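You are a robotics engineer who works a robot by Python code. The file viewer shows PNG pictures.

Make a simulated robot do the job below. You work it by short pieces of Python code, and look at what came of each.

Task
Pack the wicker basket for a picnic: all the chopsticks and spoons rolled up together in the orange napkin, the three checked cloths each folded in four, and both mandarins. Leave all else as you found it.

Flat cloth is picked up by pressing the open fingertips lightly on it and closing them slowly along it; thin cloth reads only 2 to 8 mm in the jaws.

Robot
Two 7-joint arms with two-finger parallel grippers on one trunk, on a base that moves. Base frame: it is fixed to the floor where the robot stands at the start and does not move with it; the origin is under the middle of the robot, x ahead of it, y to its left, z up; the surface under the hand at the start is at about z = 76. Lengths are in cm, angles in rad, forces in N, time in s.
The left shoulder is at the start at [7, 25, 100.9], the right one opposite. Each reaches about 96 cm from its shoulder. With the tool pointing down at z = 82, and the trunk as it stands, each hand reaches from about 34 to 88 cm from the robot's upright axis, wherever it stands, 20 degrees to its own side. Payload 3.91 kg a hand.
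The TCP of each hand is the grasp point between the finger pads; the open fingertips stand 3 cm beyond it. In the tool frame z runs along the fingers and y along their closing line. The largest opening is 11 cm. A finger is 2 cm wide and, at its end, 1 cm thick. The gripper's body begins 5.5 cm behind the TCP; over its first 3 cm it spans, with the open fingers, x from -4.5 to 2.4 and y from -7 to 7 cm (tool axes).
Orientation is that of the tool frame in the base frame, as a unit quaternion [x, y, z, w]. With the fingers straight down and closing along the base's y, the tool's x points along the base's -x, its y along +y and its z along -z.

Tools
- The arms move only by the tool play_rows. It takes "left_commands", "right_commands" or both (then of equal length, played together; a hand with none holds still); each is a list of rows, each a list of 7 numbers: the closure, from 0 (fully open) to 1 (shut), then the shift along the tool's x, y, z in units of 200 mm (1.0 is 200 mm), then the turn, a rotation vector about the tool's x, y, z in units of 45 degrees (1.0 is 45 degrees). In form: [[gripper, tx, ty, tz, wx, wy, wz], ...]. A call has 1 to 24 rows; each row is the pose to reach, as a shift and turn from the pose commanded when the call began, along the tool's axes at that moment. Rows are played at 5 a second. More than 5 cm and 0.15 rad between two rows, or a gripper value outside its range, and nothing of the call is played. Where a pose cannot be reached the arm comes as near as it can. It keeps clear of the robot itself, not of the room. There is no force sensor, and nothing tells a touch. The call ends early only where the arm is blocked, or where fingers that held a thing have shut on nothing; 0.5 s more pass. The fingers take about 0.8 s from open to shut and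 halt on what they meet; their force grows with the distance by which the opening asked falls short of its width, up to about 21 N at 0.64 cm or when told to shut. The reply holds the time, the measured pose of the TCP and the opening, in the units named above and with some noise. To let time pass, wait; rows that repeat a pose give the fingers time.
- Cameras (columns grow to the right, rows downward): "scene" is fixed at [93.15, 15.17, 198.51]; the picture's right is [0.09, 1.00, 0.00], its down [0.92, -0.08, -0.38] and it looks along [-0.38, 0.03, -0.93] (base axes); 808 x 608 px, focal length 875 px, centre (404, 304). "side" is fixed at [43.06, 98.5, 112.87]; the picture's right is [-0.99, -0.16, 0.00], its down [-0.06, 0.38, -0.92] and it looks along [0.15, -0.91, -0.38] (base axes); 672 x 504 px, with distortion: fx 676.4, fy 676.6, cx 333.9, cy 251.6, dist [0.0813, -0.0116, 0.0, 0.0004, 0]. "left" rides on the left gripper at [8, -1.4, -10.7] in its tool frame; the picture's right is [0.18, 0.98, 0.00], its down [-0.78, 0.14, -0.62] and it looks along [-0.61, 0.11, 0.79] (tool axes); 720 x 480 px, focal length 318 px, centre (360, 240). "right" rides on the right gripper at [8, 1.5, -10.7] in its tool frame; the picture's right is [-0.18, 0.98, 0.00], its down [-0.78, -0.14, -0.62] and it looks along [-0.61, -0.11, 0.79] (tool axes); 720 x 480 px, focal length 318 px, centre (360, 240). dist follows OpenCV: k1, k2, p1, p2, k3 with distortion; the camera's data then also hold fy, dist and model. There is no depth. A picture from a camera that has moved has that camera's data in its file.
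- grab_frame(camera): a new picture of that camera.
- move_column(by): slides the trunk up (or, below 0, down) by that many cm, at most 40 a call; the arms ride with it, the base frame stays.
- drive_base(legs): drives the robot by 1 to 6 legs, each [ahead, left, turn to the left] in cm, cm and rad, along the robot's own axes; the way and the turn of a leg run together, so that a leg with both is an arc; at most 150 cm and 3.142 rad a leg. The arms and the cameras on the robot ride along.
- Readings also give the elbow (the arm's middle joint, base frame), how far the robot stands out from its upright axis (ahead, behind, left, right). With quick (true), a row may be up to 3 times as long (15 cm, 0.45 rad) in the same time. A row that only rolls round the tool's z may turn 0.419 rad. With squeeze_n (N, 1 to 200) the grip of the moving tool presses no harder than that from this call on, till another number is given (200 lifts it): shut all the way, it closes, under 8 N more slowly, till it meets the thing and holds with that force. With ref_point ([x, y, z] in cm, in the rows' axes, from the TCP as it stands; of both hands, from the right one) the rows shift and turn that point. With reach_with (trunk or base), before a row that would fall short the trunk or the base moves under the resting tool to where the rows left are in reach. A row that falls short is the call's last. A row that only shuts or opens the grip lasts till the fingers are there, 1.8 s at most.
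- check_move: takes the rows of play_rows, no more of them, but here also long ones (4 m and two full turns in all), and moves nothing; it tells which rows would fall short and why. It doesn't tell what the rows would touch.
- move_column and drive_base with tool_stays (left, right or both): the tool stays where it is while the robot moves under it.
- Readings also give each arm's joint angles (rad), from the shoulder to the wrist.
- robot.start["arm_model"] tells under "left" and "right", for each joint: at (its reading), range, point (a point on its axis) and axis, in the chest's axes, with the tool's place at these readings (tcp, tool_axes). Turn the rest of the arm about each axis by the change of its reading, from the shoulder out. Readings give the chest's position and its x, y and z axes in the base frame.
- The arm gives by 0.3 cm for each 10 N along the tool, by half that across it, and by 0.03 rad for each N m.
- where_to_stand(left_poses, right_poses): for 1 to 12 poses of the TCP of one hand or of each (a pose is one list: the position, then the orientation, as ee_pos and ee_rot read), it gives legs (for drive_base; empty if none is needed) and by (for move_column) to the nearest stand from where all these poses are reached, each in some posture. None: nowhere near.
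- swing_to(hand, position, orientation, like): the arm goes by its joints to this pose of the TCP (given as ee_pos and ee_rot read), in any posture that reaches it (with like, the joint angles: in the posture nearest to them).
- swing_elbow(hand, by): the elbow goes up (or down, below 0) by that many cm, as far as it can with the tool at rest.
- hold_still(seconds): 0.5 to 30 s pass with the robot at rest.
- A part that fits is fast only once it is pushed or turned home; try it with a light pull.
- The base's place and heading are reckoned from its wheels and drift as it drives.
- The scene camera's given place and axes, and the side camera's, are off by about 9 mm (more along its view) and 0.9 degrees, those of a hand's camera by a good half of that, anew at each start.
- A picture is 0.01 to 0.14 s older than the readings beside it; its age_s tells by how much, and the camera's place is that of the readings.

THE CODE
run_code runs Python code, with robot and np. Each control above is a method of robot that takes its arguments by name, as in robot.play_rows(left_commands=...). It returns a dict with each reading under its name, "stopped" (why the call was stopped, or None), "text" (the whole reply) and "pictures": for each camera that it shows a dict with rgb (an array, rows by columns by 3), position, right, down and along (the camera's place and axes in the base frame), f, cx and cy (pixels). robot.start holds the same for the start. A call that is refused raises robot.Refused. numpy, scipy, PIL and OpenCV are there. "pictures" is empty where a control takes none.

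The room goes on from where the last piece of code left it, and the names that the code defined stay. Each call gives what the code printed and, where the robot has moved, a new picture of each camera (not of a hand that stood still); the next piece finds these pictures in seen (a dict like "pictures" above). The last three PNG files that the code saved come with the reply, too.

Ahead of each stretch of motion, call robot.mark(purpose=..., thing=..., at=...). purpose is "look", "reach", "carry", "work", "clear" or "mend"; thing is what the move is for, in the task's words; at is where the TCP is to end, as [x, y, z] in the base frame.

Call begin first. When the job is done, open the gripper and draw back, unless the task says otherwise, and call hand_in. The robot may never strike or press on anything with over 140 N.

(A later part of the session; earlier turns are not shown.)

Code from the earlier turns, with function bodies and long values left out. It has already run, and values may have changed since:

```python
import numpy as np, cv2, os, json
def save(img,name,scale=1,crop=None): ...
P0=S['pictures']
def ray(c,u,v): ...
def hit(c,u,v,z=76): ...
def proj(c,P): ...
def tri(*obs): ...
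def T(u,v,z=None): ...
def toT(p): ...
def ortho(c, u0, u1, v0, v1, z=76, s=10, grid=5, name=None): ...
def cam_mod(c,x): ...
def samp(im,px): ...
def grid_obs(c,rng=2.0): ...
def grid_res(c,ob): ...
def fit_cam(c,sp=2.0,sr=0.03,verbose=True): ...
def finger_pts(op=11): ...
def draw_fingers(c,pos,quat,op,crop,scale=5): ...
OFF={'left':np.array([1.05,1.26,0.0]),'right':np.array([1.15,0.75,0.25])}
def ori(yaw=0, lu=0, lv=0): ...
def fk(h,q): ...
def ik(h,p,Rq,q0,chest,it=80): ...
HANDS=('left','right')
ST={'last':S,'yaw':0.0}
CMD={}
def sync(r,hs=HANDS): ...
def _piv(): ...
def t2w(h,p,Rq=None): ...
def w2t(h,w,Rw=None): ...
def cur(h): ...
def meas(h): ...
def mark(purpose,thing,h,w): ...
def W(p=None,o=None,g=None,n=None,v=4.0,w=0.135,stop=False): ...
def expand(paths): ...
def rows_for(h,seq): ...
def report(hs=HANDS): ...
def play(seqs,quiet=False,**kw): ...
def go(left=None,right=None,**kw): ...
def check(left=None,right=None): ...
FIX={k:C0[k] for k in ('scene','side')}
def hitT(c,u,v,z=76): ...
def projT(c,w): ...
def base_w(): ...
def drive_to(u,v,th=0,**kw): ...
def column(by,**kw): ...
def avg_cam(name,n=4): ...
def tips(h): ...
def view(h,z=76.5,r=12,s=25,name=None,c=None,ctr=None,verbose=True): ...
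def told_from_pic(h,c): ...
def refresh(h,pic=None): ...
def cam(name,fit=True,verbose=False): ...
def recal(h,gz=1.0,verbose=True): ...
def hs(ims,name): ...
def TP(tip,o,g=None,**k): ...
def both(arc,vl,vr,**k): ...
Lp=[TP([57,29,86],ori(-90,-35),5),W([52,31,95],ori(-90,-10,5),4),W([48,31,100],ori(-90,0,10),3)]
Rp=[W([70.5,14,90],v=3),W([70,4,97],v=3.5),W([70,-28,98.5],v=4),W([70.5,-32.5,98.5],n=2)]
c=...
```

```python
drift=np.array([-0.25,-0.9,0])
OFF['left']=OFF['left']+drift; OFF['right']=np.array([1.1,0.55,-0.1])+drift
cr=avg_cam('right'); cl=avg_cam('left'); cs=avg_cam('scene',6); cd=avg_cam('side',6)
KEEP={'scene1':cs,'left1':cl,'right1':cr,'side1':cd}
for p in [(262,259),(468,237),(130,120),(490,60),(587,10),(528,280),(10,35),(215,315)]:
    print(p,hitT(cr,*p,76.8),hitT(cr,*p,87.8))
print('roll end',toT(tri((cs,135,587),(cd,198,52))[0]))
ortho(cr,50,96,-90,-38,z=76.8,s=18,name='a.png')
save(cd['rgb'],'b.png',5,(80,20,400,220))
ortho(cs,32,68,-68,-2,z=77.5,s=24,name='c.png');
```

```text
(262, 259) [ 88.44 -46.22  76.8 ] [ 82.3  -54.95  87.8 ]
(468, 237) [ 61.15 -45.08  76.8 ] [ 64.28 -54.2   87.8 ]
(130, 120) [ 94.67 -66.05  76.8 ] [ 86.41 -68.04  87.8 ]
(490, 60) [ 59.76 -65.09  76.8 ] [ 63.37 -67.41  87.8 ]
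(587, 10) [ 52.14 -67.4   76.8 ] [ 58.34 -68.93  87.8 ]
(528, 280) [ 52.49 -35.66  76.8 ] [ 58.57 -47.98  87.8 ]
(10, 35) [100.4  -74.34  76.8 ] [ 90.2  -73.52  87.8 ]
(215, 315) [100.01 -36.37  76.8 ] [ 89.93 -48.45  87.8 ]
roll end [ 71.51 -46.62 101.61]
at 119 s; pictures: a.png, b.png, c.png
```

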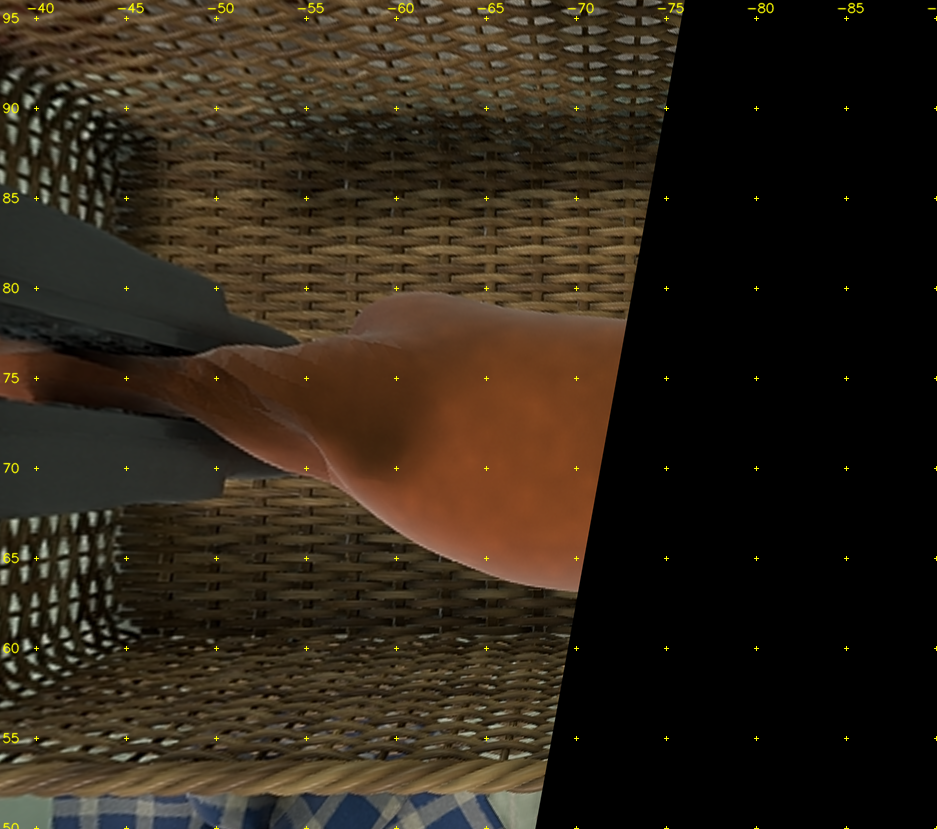

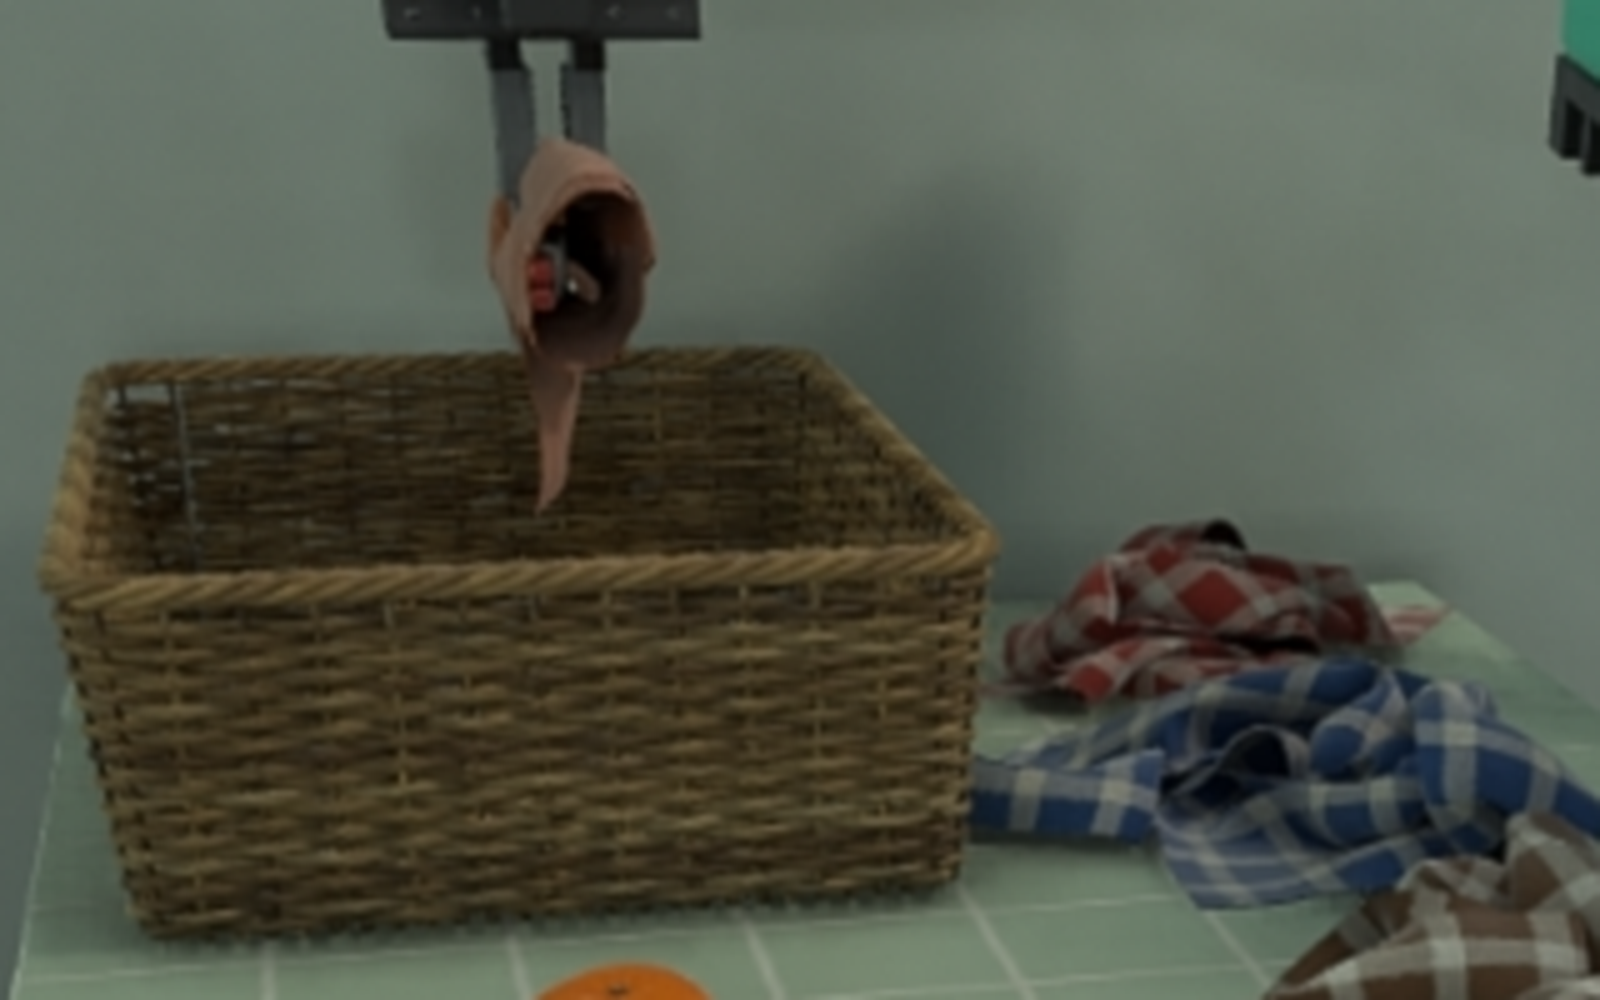

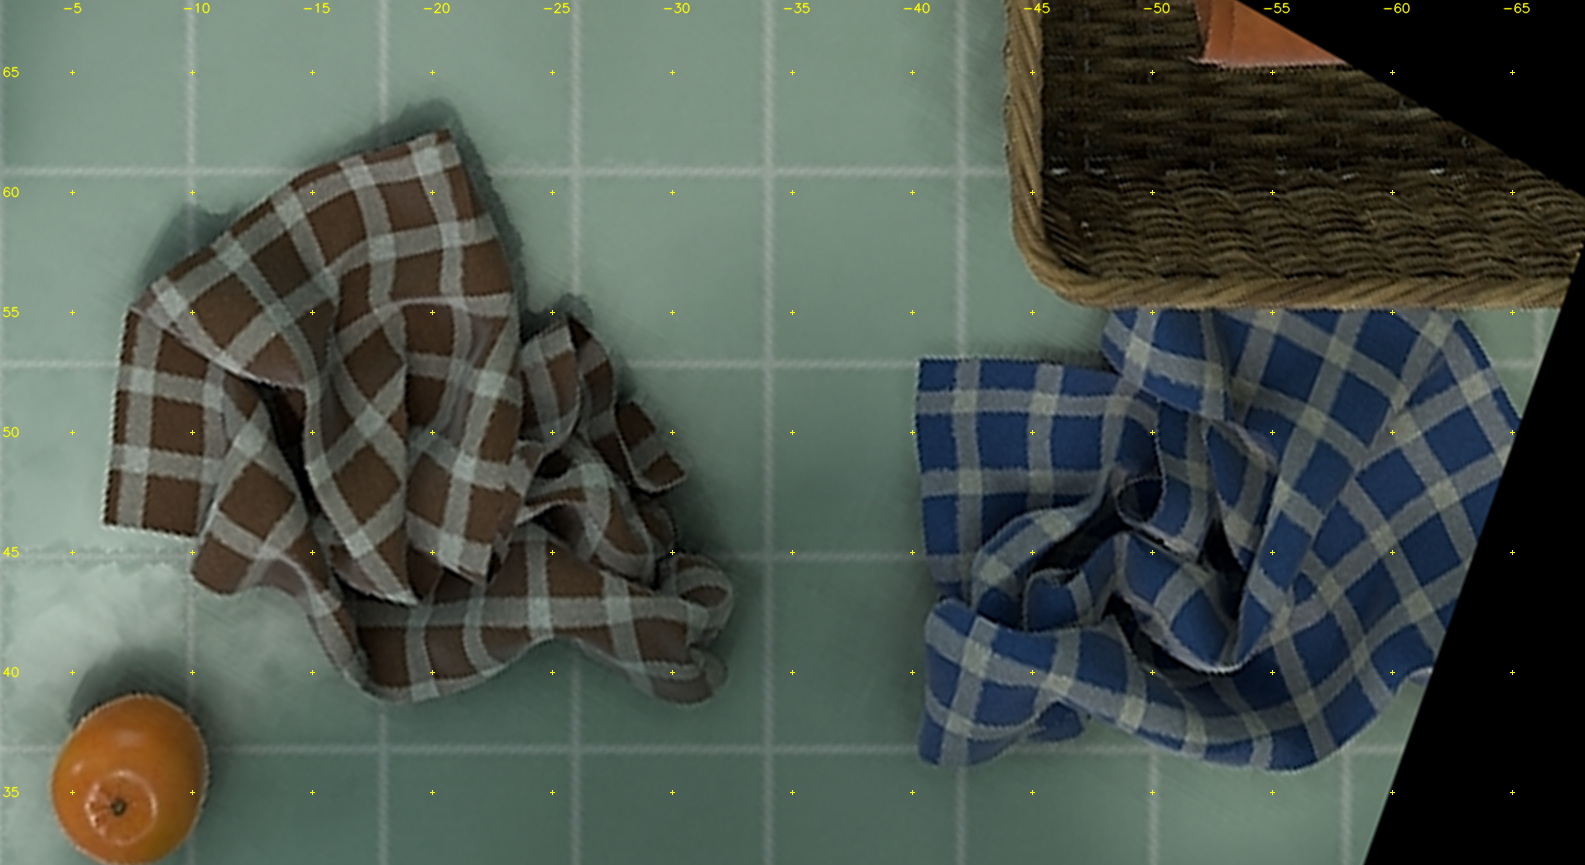

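```python
vb=-65.3
mark('carry','orange napkin','right',[82.6,vb,81])
Rp=[TP([71.3,vb,91],ori(90,0),n=2),TP([71.3,vb,84],ori(90,0),n=3),TP([75,vb,81.5],ori(90,0),n=2),TP([80.5,vb,79.8],ori(90,-10),n=3),TP([84,vb,79.2],ori(90,-28),n=3),TP([84.6,vb,78.7],ori(90,-40),n=2)]
check(right=Rp); go(right=Rp); print(toT(ST['last']['right_elbow']))
```

```text
15 rows: every row is in reach
t 122.8 rows 15
right at [ 82.67 -65.15  81.11] err [-0.    0.15  0.11] rot err 0.008 open 0.96 q [ 1.25  0.86 -1.47  1.16  1.13 -0.7  -1.11]
[ 34.31 -73.05 104.31]
at 123 s; pictures: scene, right, side
```

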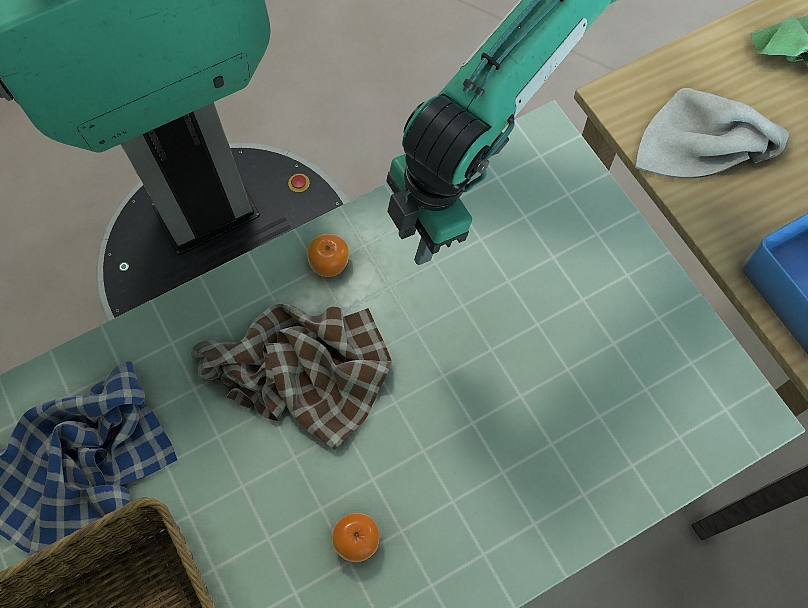

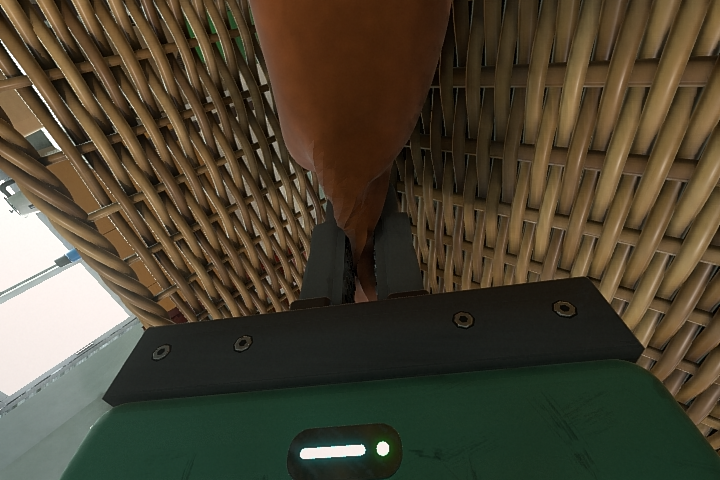

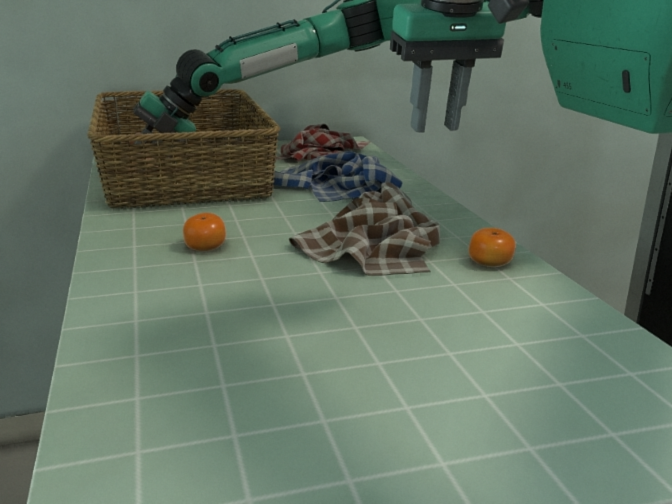

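```python
CMD['right'][2]=1.0
mark('clear','orange napkin','right',[72,-66,101])
Rp=[TP([84.7,vb,79.3],ori(90,-40),3.6,n=2),TP([80.5,vb,80.6],ori(90,-42),5,n=4),TP([77,vb,85],ori(90,-36),6.5,n=2),TP([74,vb-1,93],ori(90,-20),8),TP([72,vb-3,98],ori(90,-12),9)]
check(right=Rp); go(right=Rp)
cr=avg_cam('right'); ortho(cr,56,94,-88,-40,z=78,s=22,name='a.png');
```

```text
13 rows: every row is in reach
t 126.0 rows 13
right at [ 71.34 -68.14 100.98] err [-0.03  0.16  0.05] rot err 0.003 open 8.98 q [ 1.61  1.01 -1.44  1.33  1.49 -1.54 -1.27]
at 126 s; pictures: scene, right, side, a.png
```

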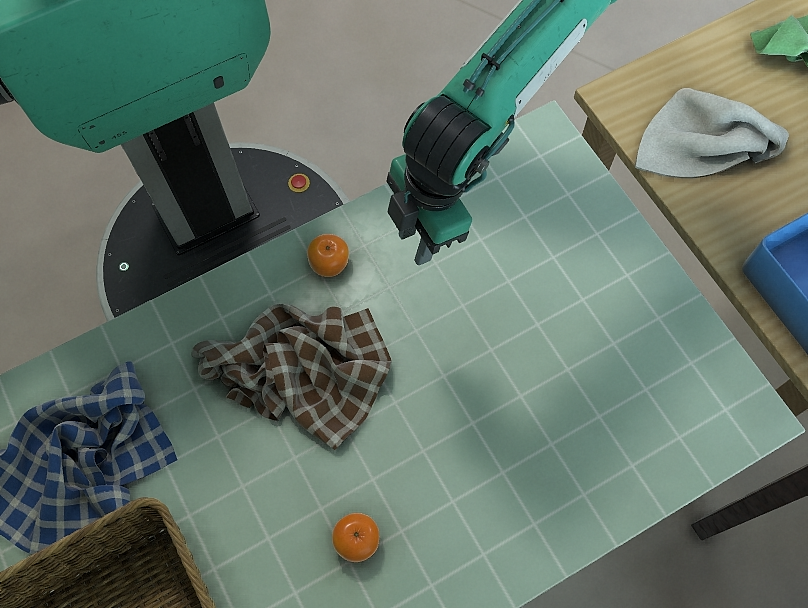

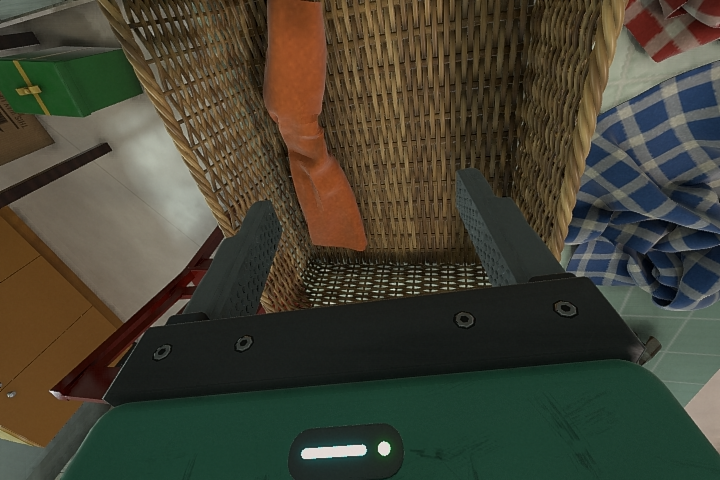

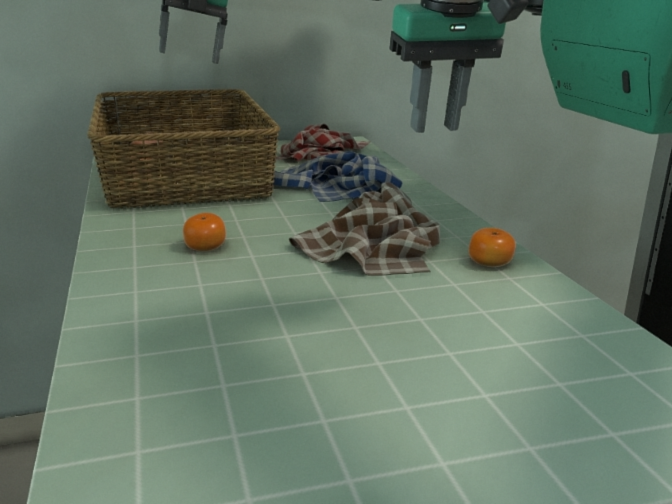

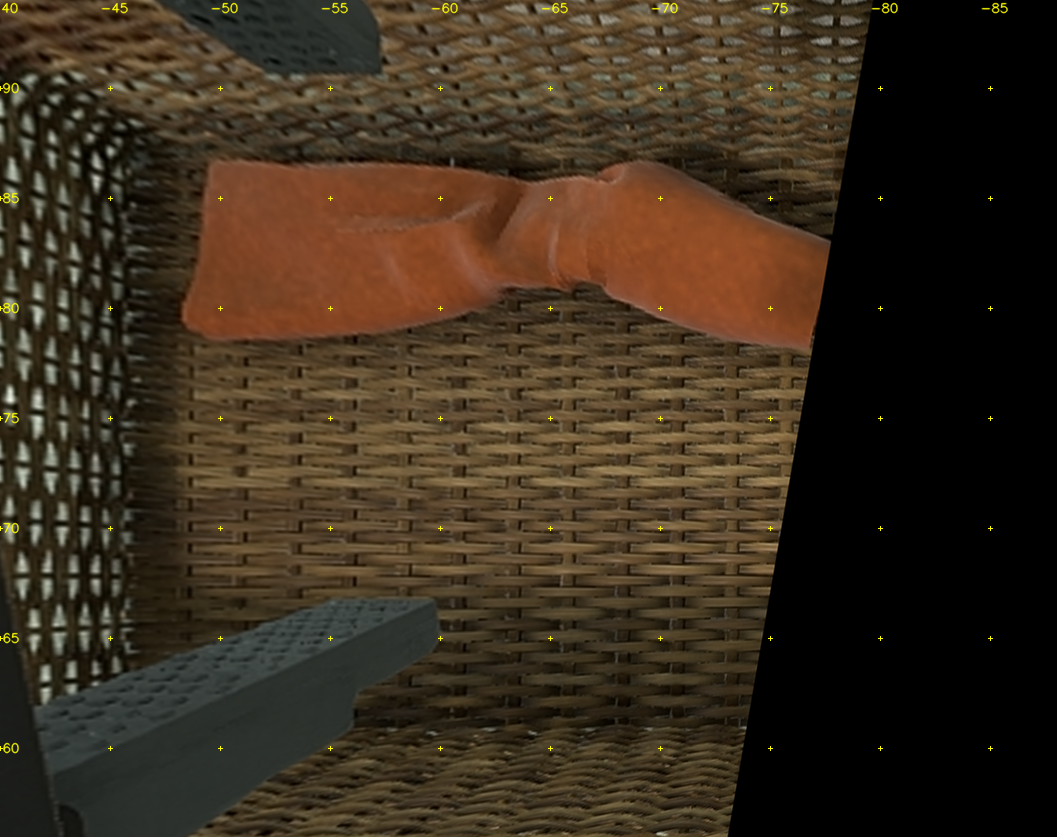

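```python
KEEP['right2']=cr
cd=avg_cam('side',10); save(cd['rgb'],'a.png',9,(280,175,450,285))
save(avg_cam('left',6)['rgb'],'b.png',7,(255,95,450,280))
save(P0['right']['rgb'],'c.png',4,(125,0,470,220))
```

```text
at 126 s; pictures: a.png, b.png, c.png
```

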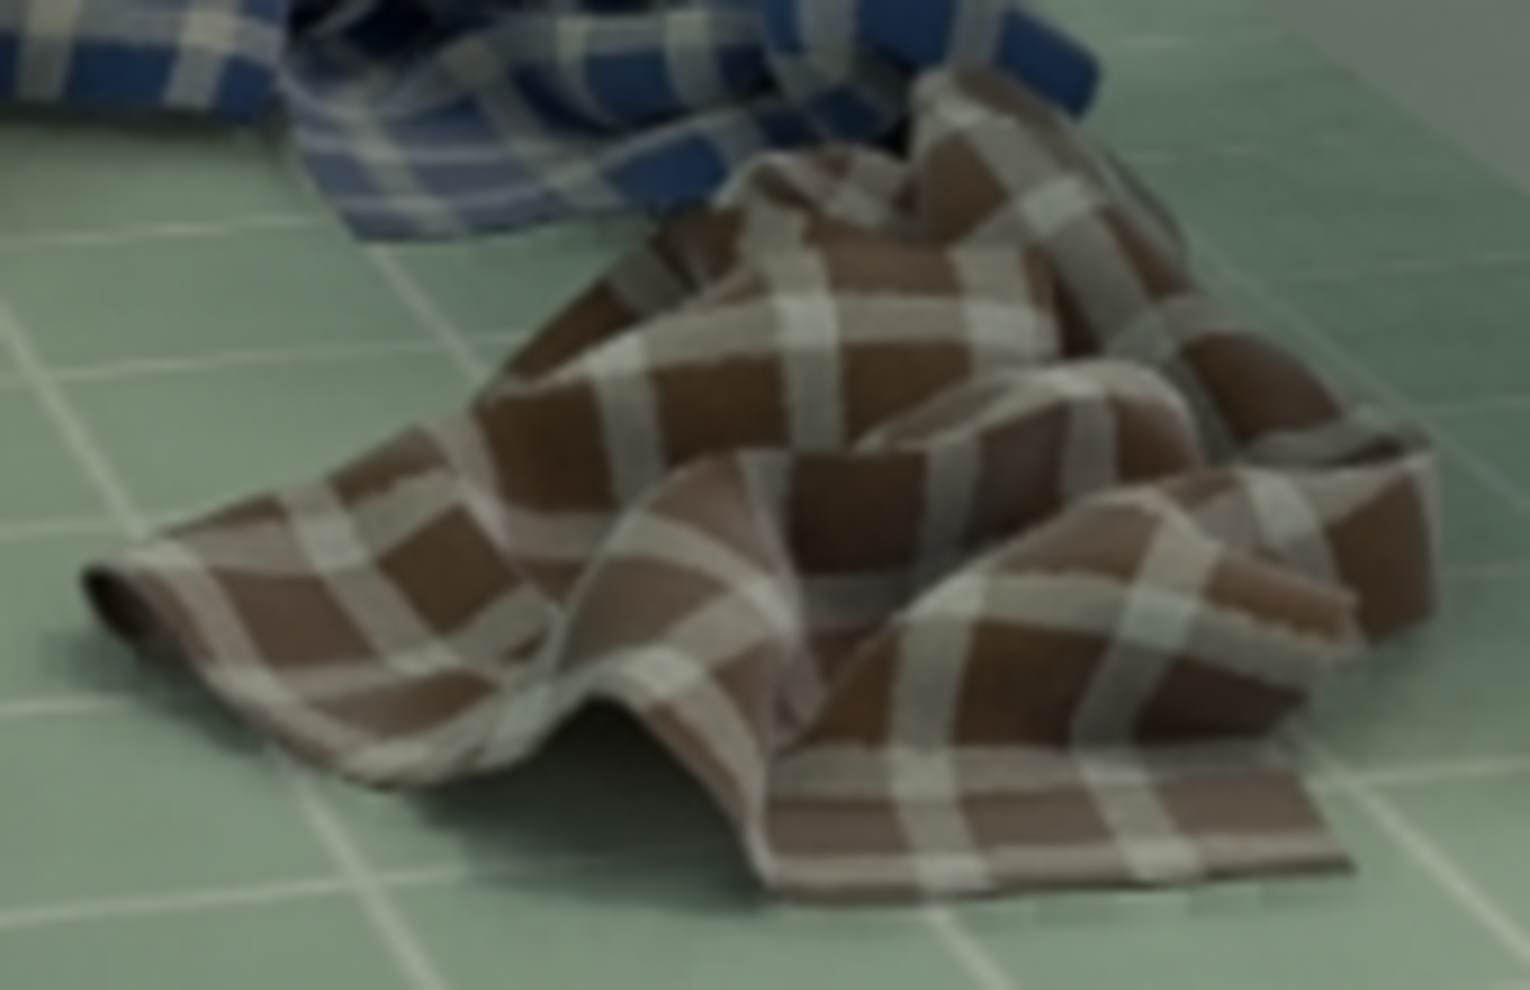

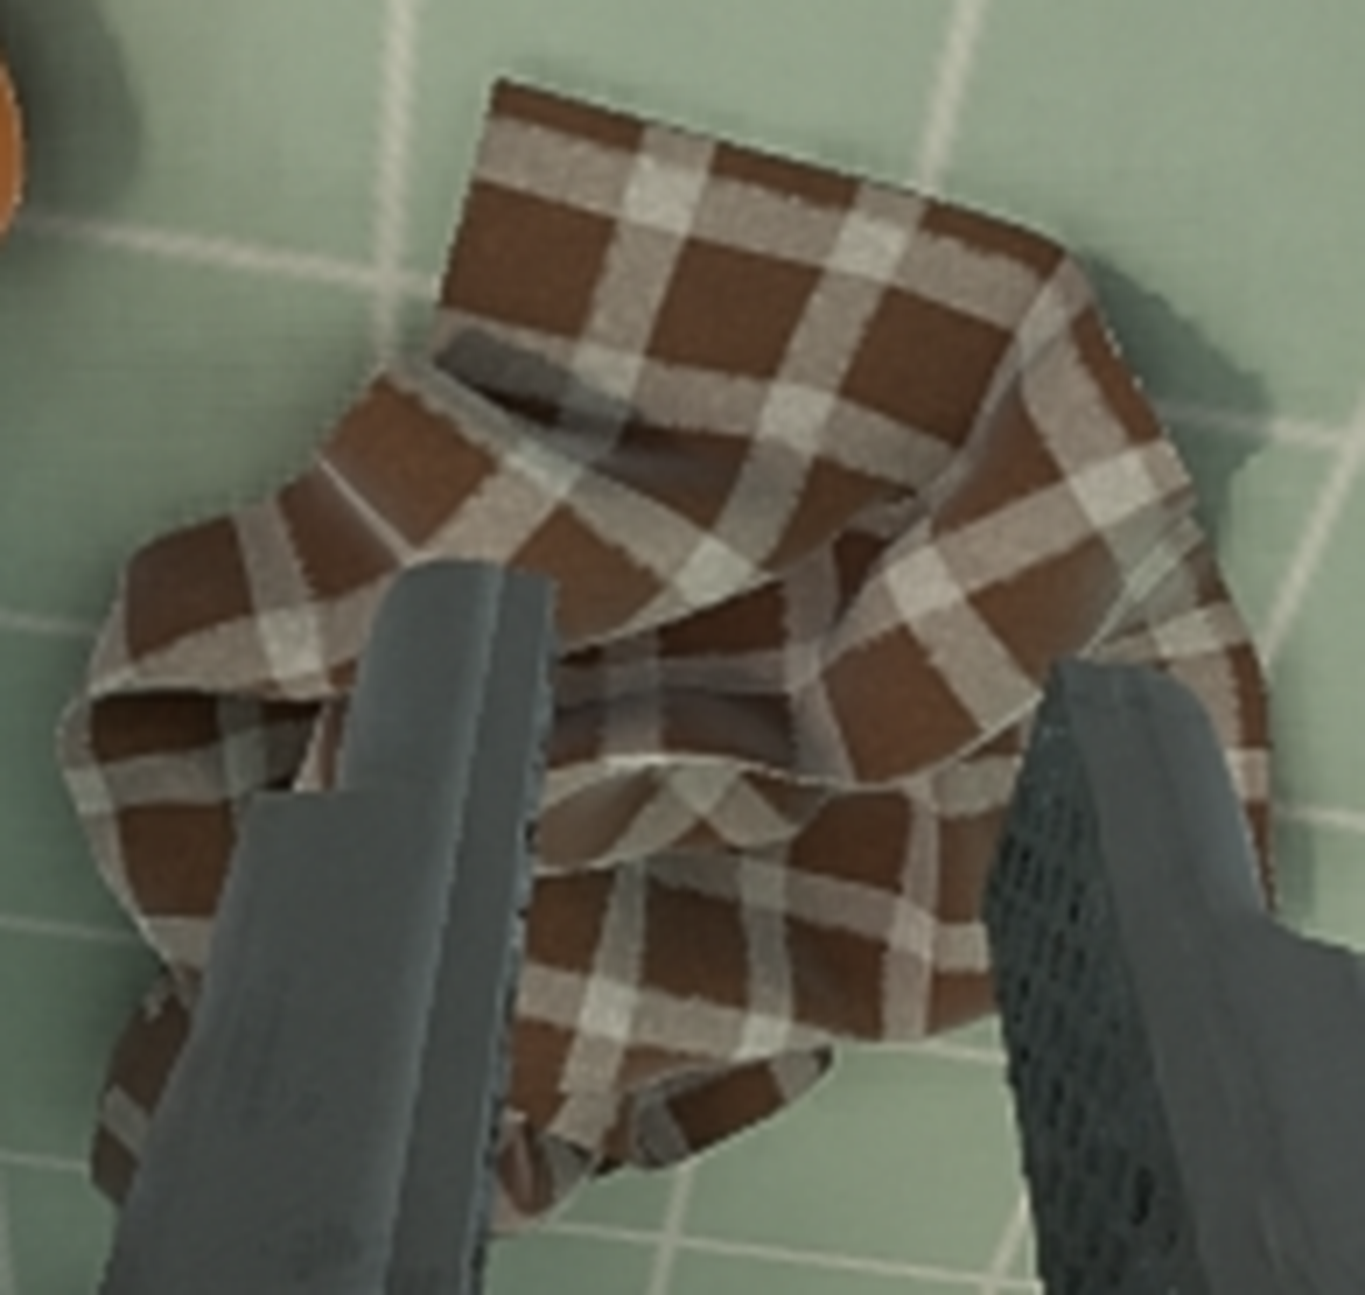

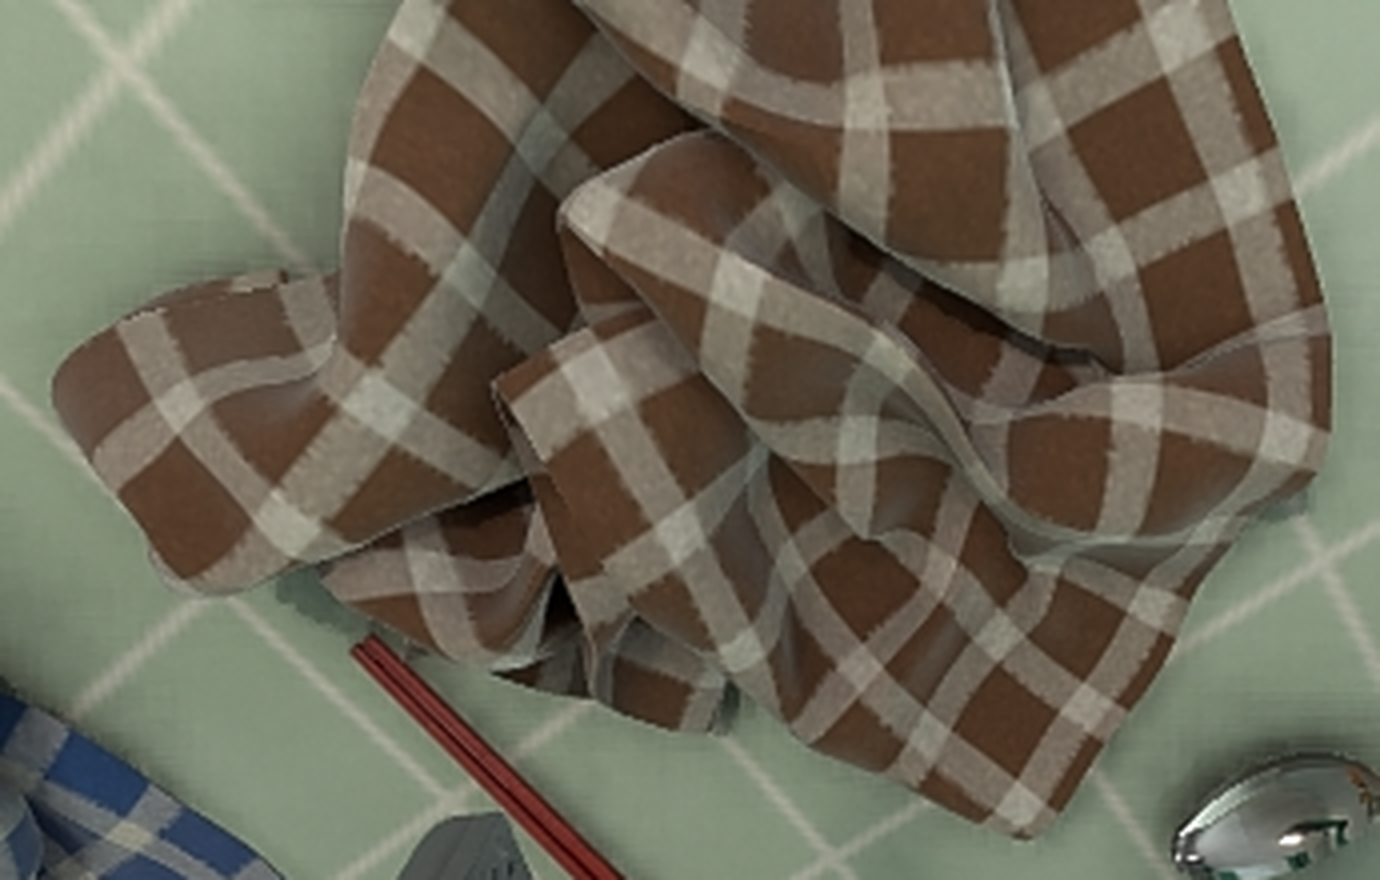

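```python
print(hitT(cam('left'),326,106.3,76.2),hitT(FIX['scene'],371,307.5,76.2))
C1=np.array([45.95,-6.3]); dd=np.array([0.64,-0.768])
pc=C1+2.2*dd
OFF['left']=np.array([0.65,0.45,-0.25])
mark('reach','brown checked cloth','left',[*pc,79.1])
Lp=[W([48.5,-5,90],ori(-10,0,3),2.6,w=0.2),W([*pc,82],ori(40),2.6,w=0.2)]
Rp=[W([60,-60,103],ori(90,-8,-15),6),W([52,-52,104],ori(90,0,-35),5)]
Lp[0]['w']=0.14;Lp[1]['w']=0.14
check(Lp,Rp); go(Lp,Rp)
c=recal('left'); view('left',c=c,z=76.2,r=8,s=45,name='a.png');
```

```text
[45.78 -6.11 76.2 ] [45.93 -5.67 76.2 ]
18 rows: every row is in reach
t 130.9 rows 18
left at [47.36 -7.78 81.96] err [ 0.01  0.21 -0.04] rot err 0.005 open 2.74 q [ 1.69  0.56 -2.05  2.09  1.45 -1.16  2.23]
right at [ 51.96 -51.89 104.02] err [-0.04  0.11  0.02] rot err 0.005 open 4.95 q [ 1.48  1.3  -1.28  1.94  2.11 -1.4  -0.93]
n 67 med 0.07 dpos(T) [-0.54 -0.21 -0.01] drot deg [ 0.12 -0.35 -0.19]
left tcp by grid [46.79 -7.9  81.99] minus believed [-0.46 -0.21  0.03]
at 131 s; pictures: scene, right, left, side, a.png
```

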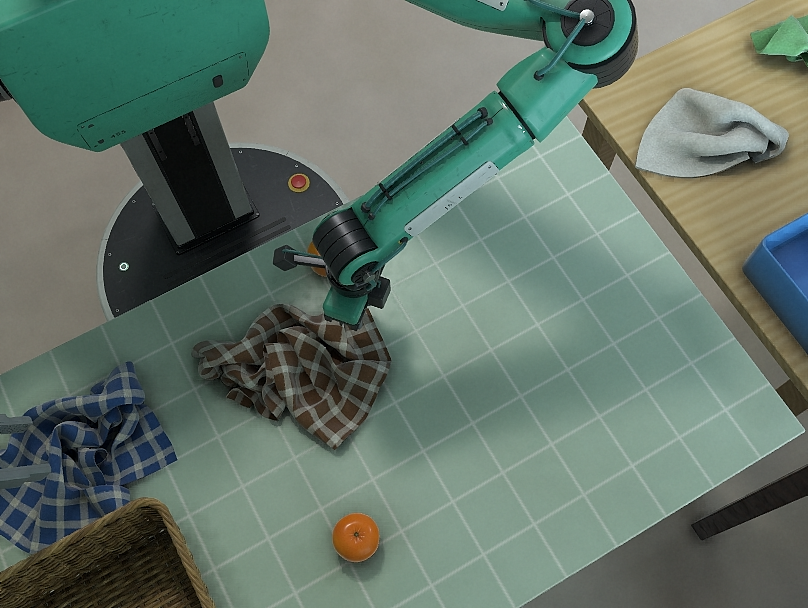

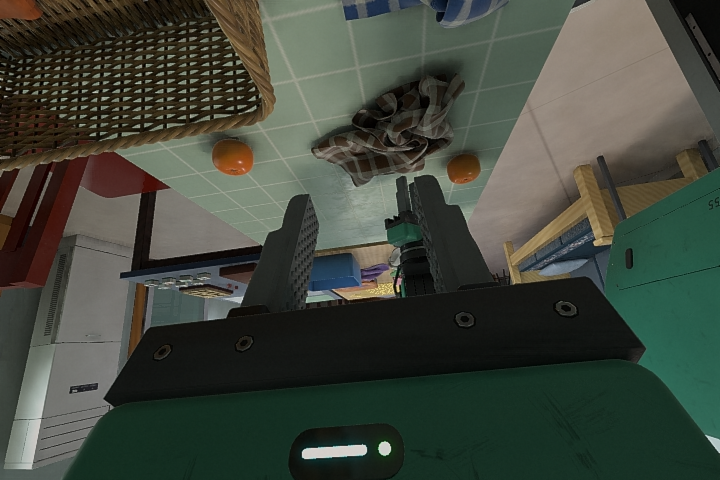

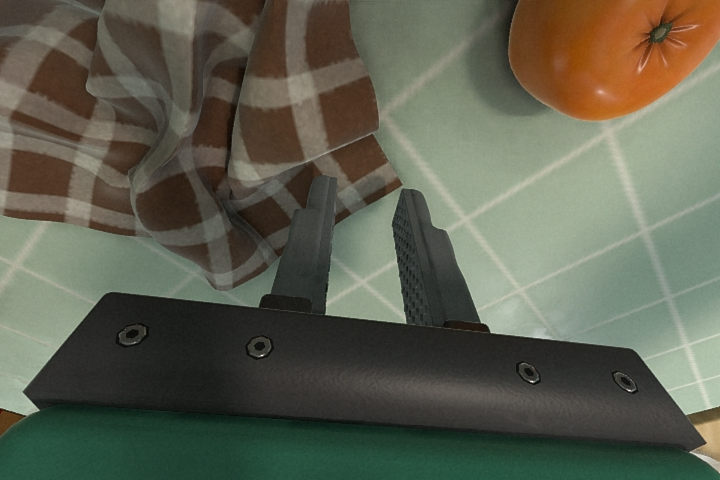

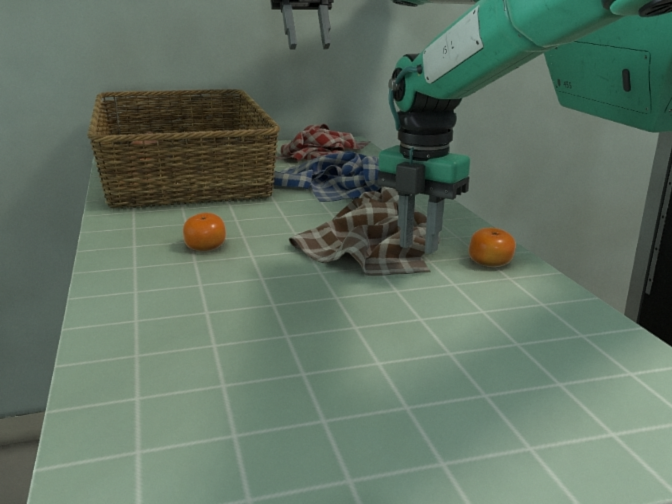

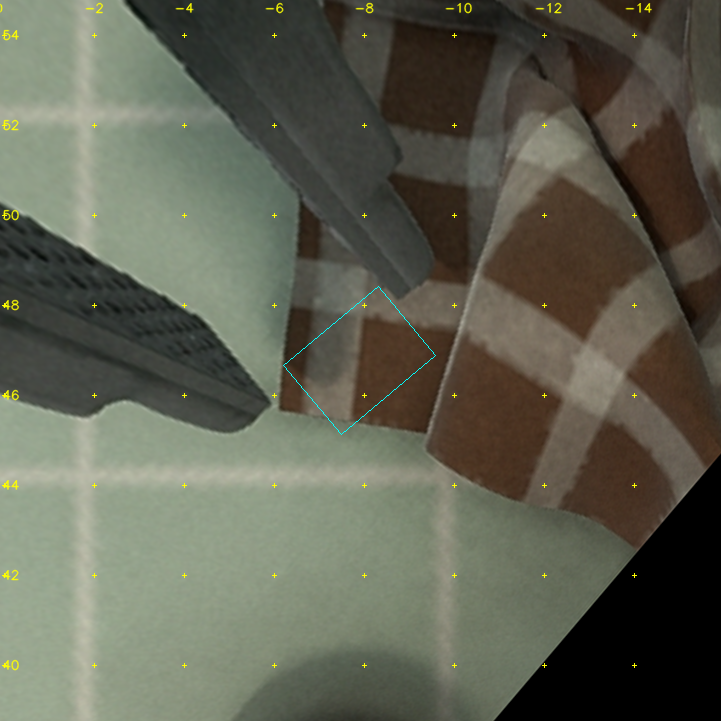

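```python
pc=np.array([47.15,-7.7])
go([W([*pc,79.7],n=2),W([*pc,79.02],n=2)])
def pinch(h,dirn,z=None,keep=1.0,n=4):
    # close slowly; the finger on the side dirn stays where it is (keep=1)
    p,o=cur(h); g=ST['last'][h+'_opening']; d=np.r_[dirn,0.0]
    z=p[2] if z is None else z
    a=p+d*keep*(g-0.6)/2; b=p+d*keep*(g-0.25)/2; a[2]=z; b[2]=z+0.03
    return [W(a,g=0.6,n=n),W(b,g=0,n=1),W(n=1)]
m=meas('left')[0]; print(m)
```

```text
t 132.4 rows 4
left at [47.2  -7.57 79.23] err [0.05 0.13 0.21] rot err 0.006 open 2.44 q [ 1.66  0.56 -2.09  2.06  1.41 -1.12  2.23]
[47.2  -7.57 79.23]
at 132 s; pictures: scene, left, side
```

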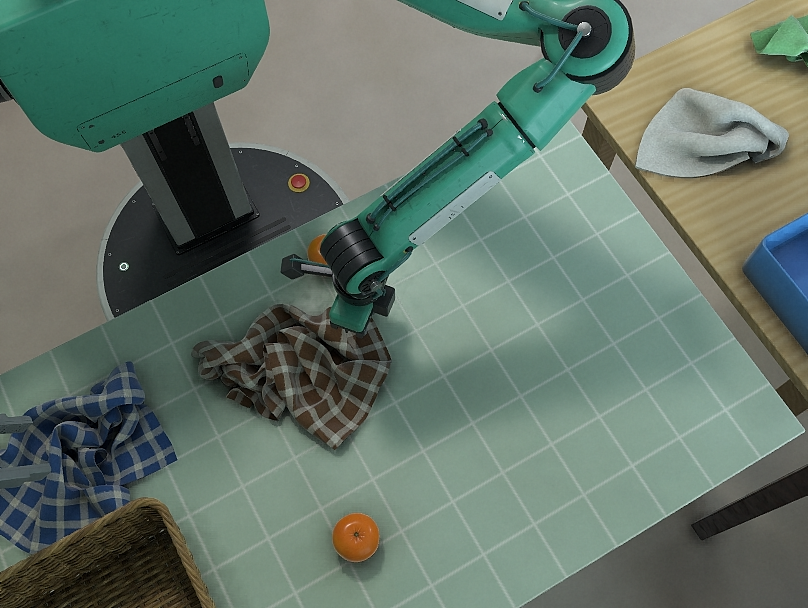

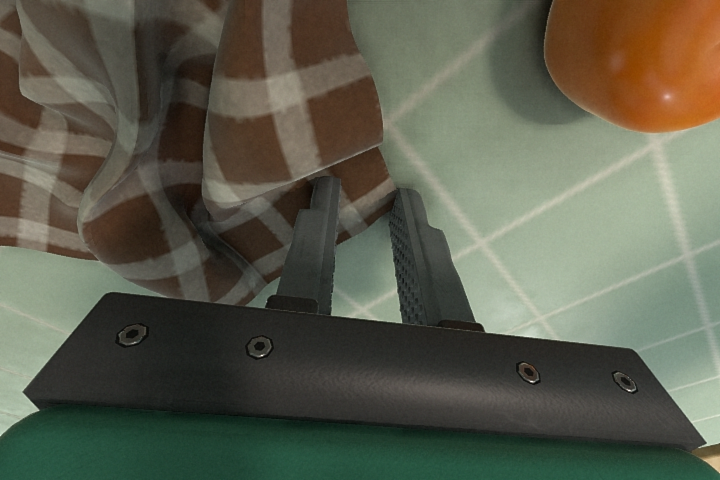

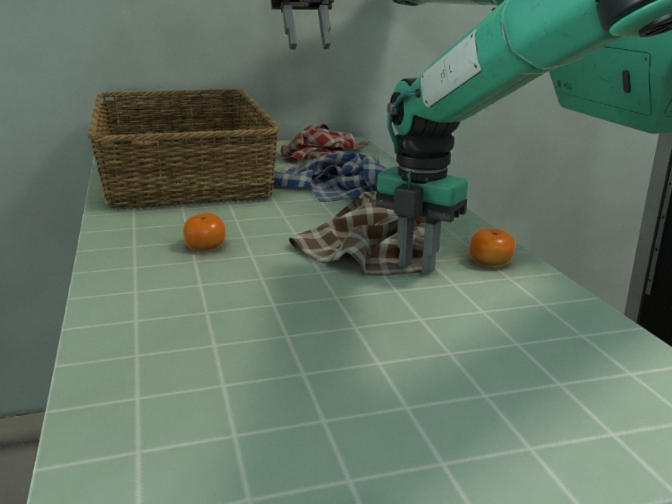

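```python
mark('work','brown checked cloth','left',[47.8,-8.5,79.1])
go(pinch('left',dd,z=79.07,n=3))
Lp=[TP([48.5,-8.3,80],ori(35),n=2),TP([51,-7,92],ori(-10,0,5),w=0.145),TP([54,-4,108],ori(-55,0,20),w=0.145),TP([55,-1,122],ori(-90,0,45),w=0.145)]
check(Lp)
q=ST['last']['left_joint angles']; ch=np.array([2,-18.4,112.9])
for w in Lp:
    q,e,el=ik('left',w['p'],w['o'],q,ch); print(q,round(e,2),el)
```

```text
t 133.5 rows 5
left at [47.86 -8.3  79.24] err [0.01 0.24 0.14] rot err 0.005 open 0.23 q [ 1.66  0.53 -2.08  2.04  1.41 -1.12  2.22]
20 rows: every row is in reach
[ 1.4   0.61 -1.69  2.04  1.35 -1.44  2.06] 0.0 [ 42.01  27.81 107.2 ]
[ 1.65  0.69 -1.64  2.04  1.64 -1.44  1.16] 0.0 [ 40.6   30.44 115.5 ]
[ 1.79  0.84 -1.42  1.9   1.97 -1.5   0.16] 0.0 [ 36.24  34.71 119.47]
[ 1.63  0.9  -0.98  1.73  2.19 -1.53 -0.53] 0.0 [ 34.74  36.67 115.8 ]
at 133 s; pictures: scene, left, side
```

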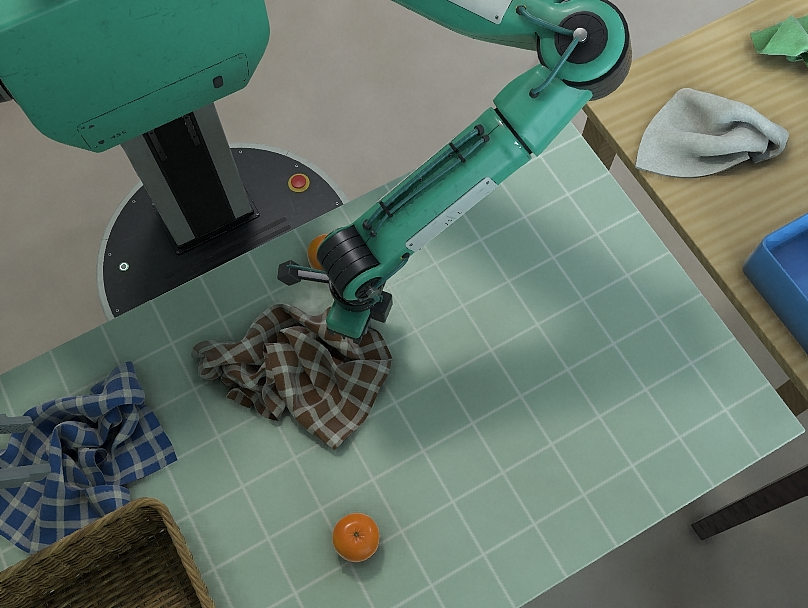

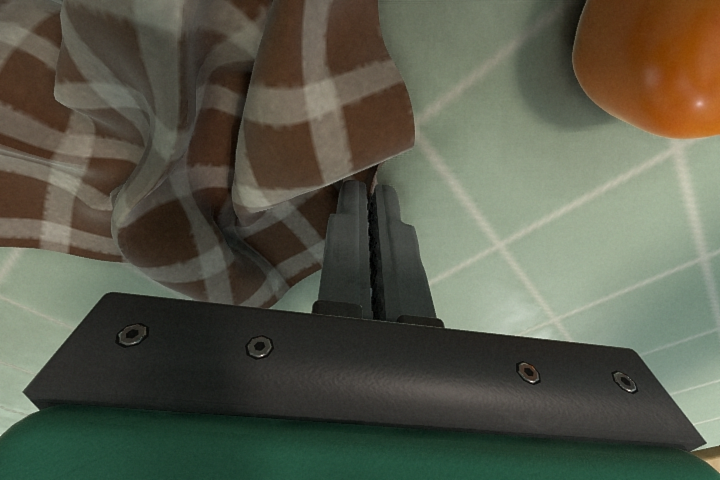

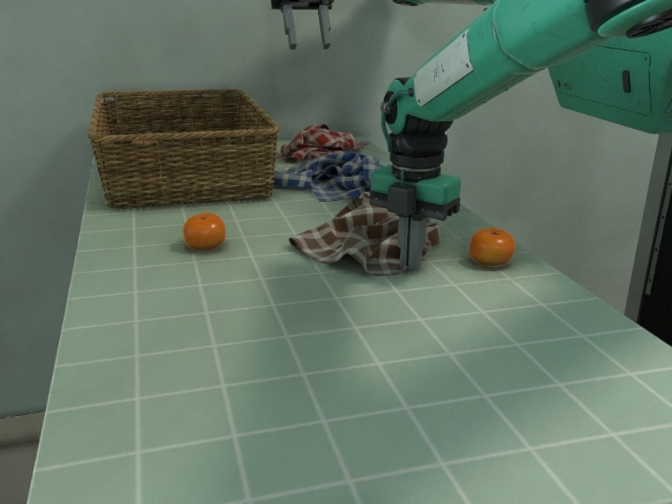

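```python
mark('work','brown checked cloth','left',[55,1,124])
Rp=[W(),W([52,-49,103],ori(90,0,-42)),W([52.5,-45,102],ori(90,0,-52)),W([53,-41,101],ori(90,0,-60))]
go(Lp,Rp)
cd=avg_cam('side'); cr=avg_cam('right'); cs=avg_cam('scene')
save(cd['rgb'],'a.png',3,(280,0,540,330)); save(cr['rgb'],'b.png',4,(230,0,500,300)); save(cs['rgb'],'c.png',4,(320,230,560,440))
```

```text
t 138.6 rows 20
left at [ 54.98   1.34 123.98] err [-0.02  0.22 -0.14] rot err 0.006 open 0.23 q [ 1.89  0.98 -1.32  1.73  2.34 -1.41 -0.64]
right at [ 53.01 -40.86 100.98] err [ 0.01  0.14 -0.02] rot err 0.008 open 4.95 q [ 1.28  1.21 -1.27  1.98  2.35 -0.98 -1.08]
at 139 s; pictures: scene, right, left, side, a.png, b.png, c.png
```

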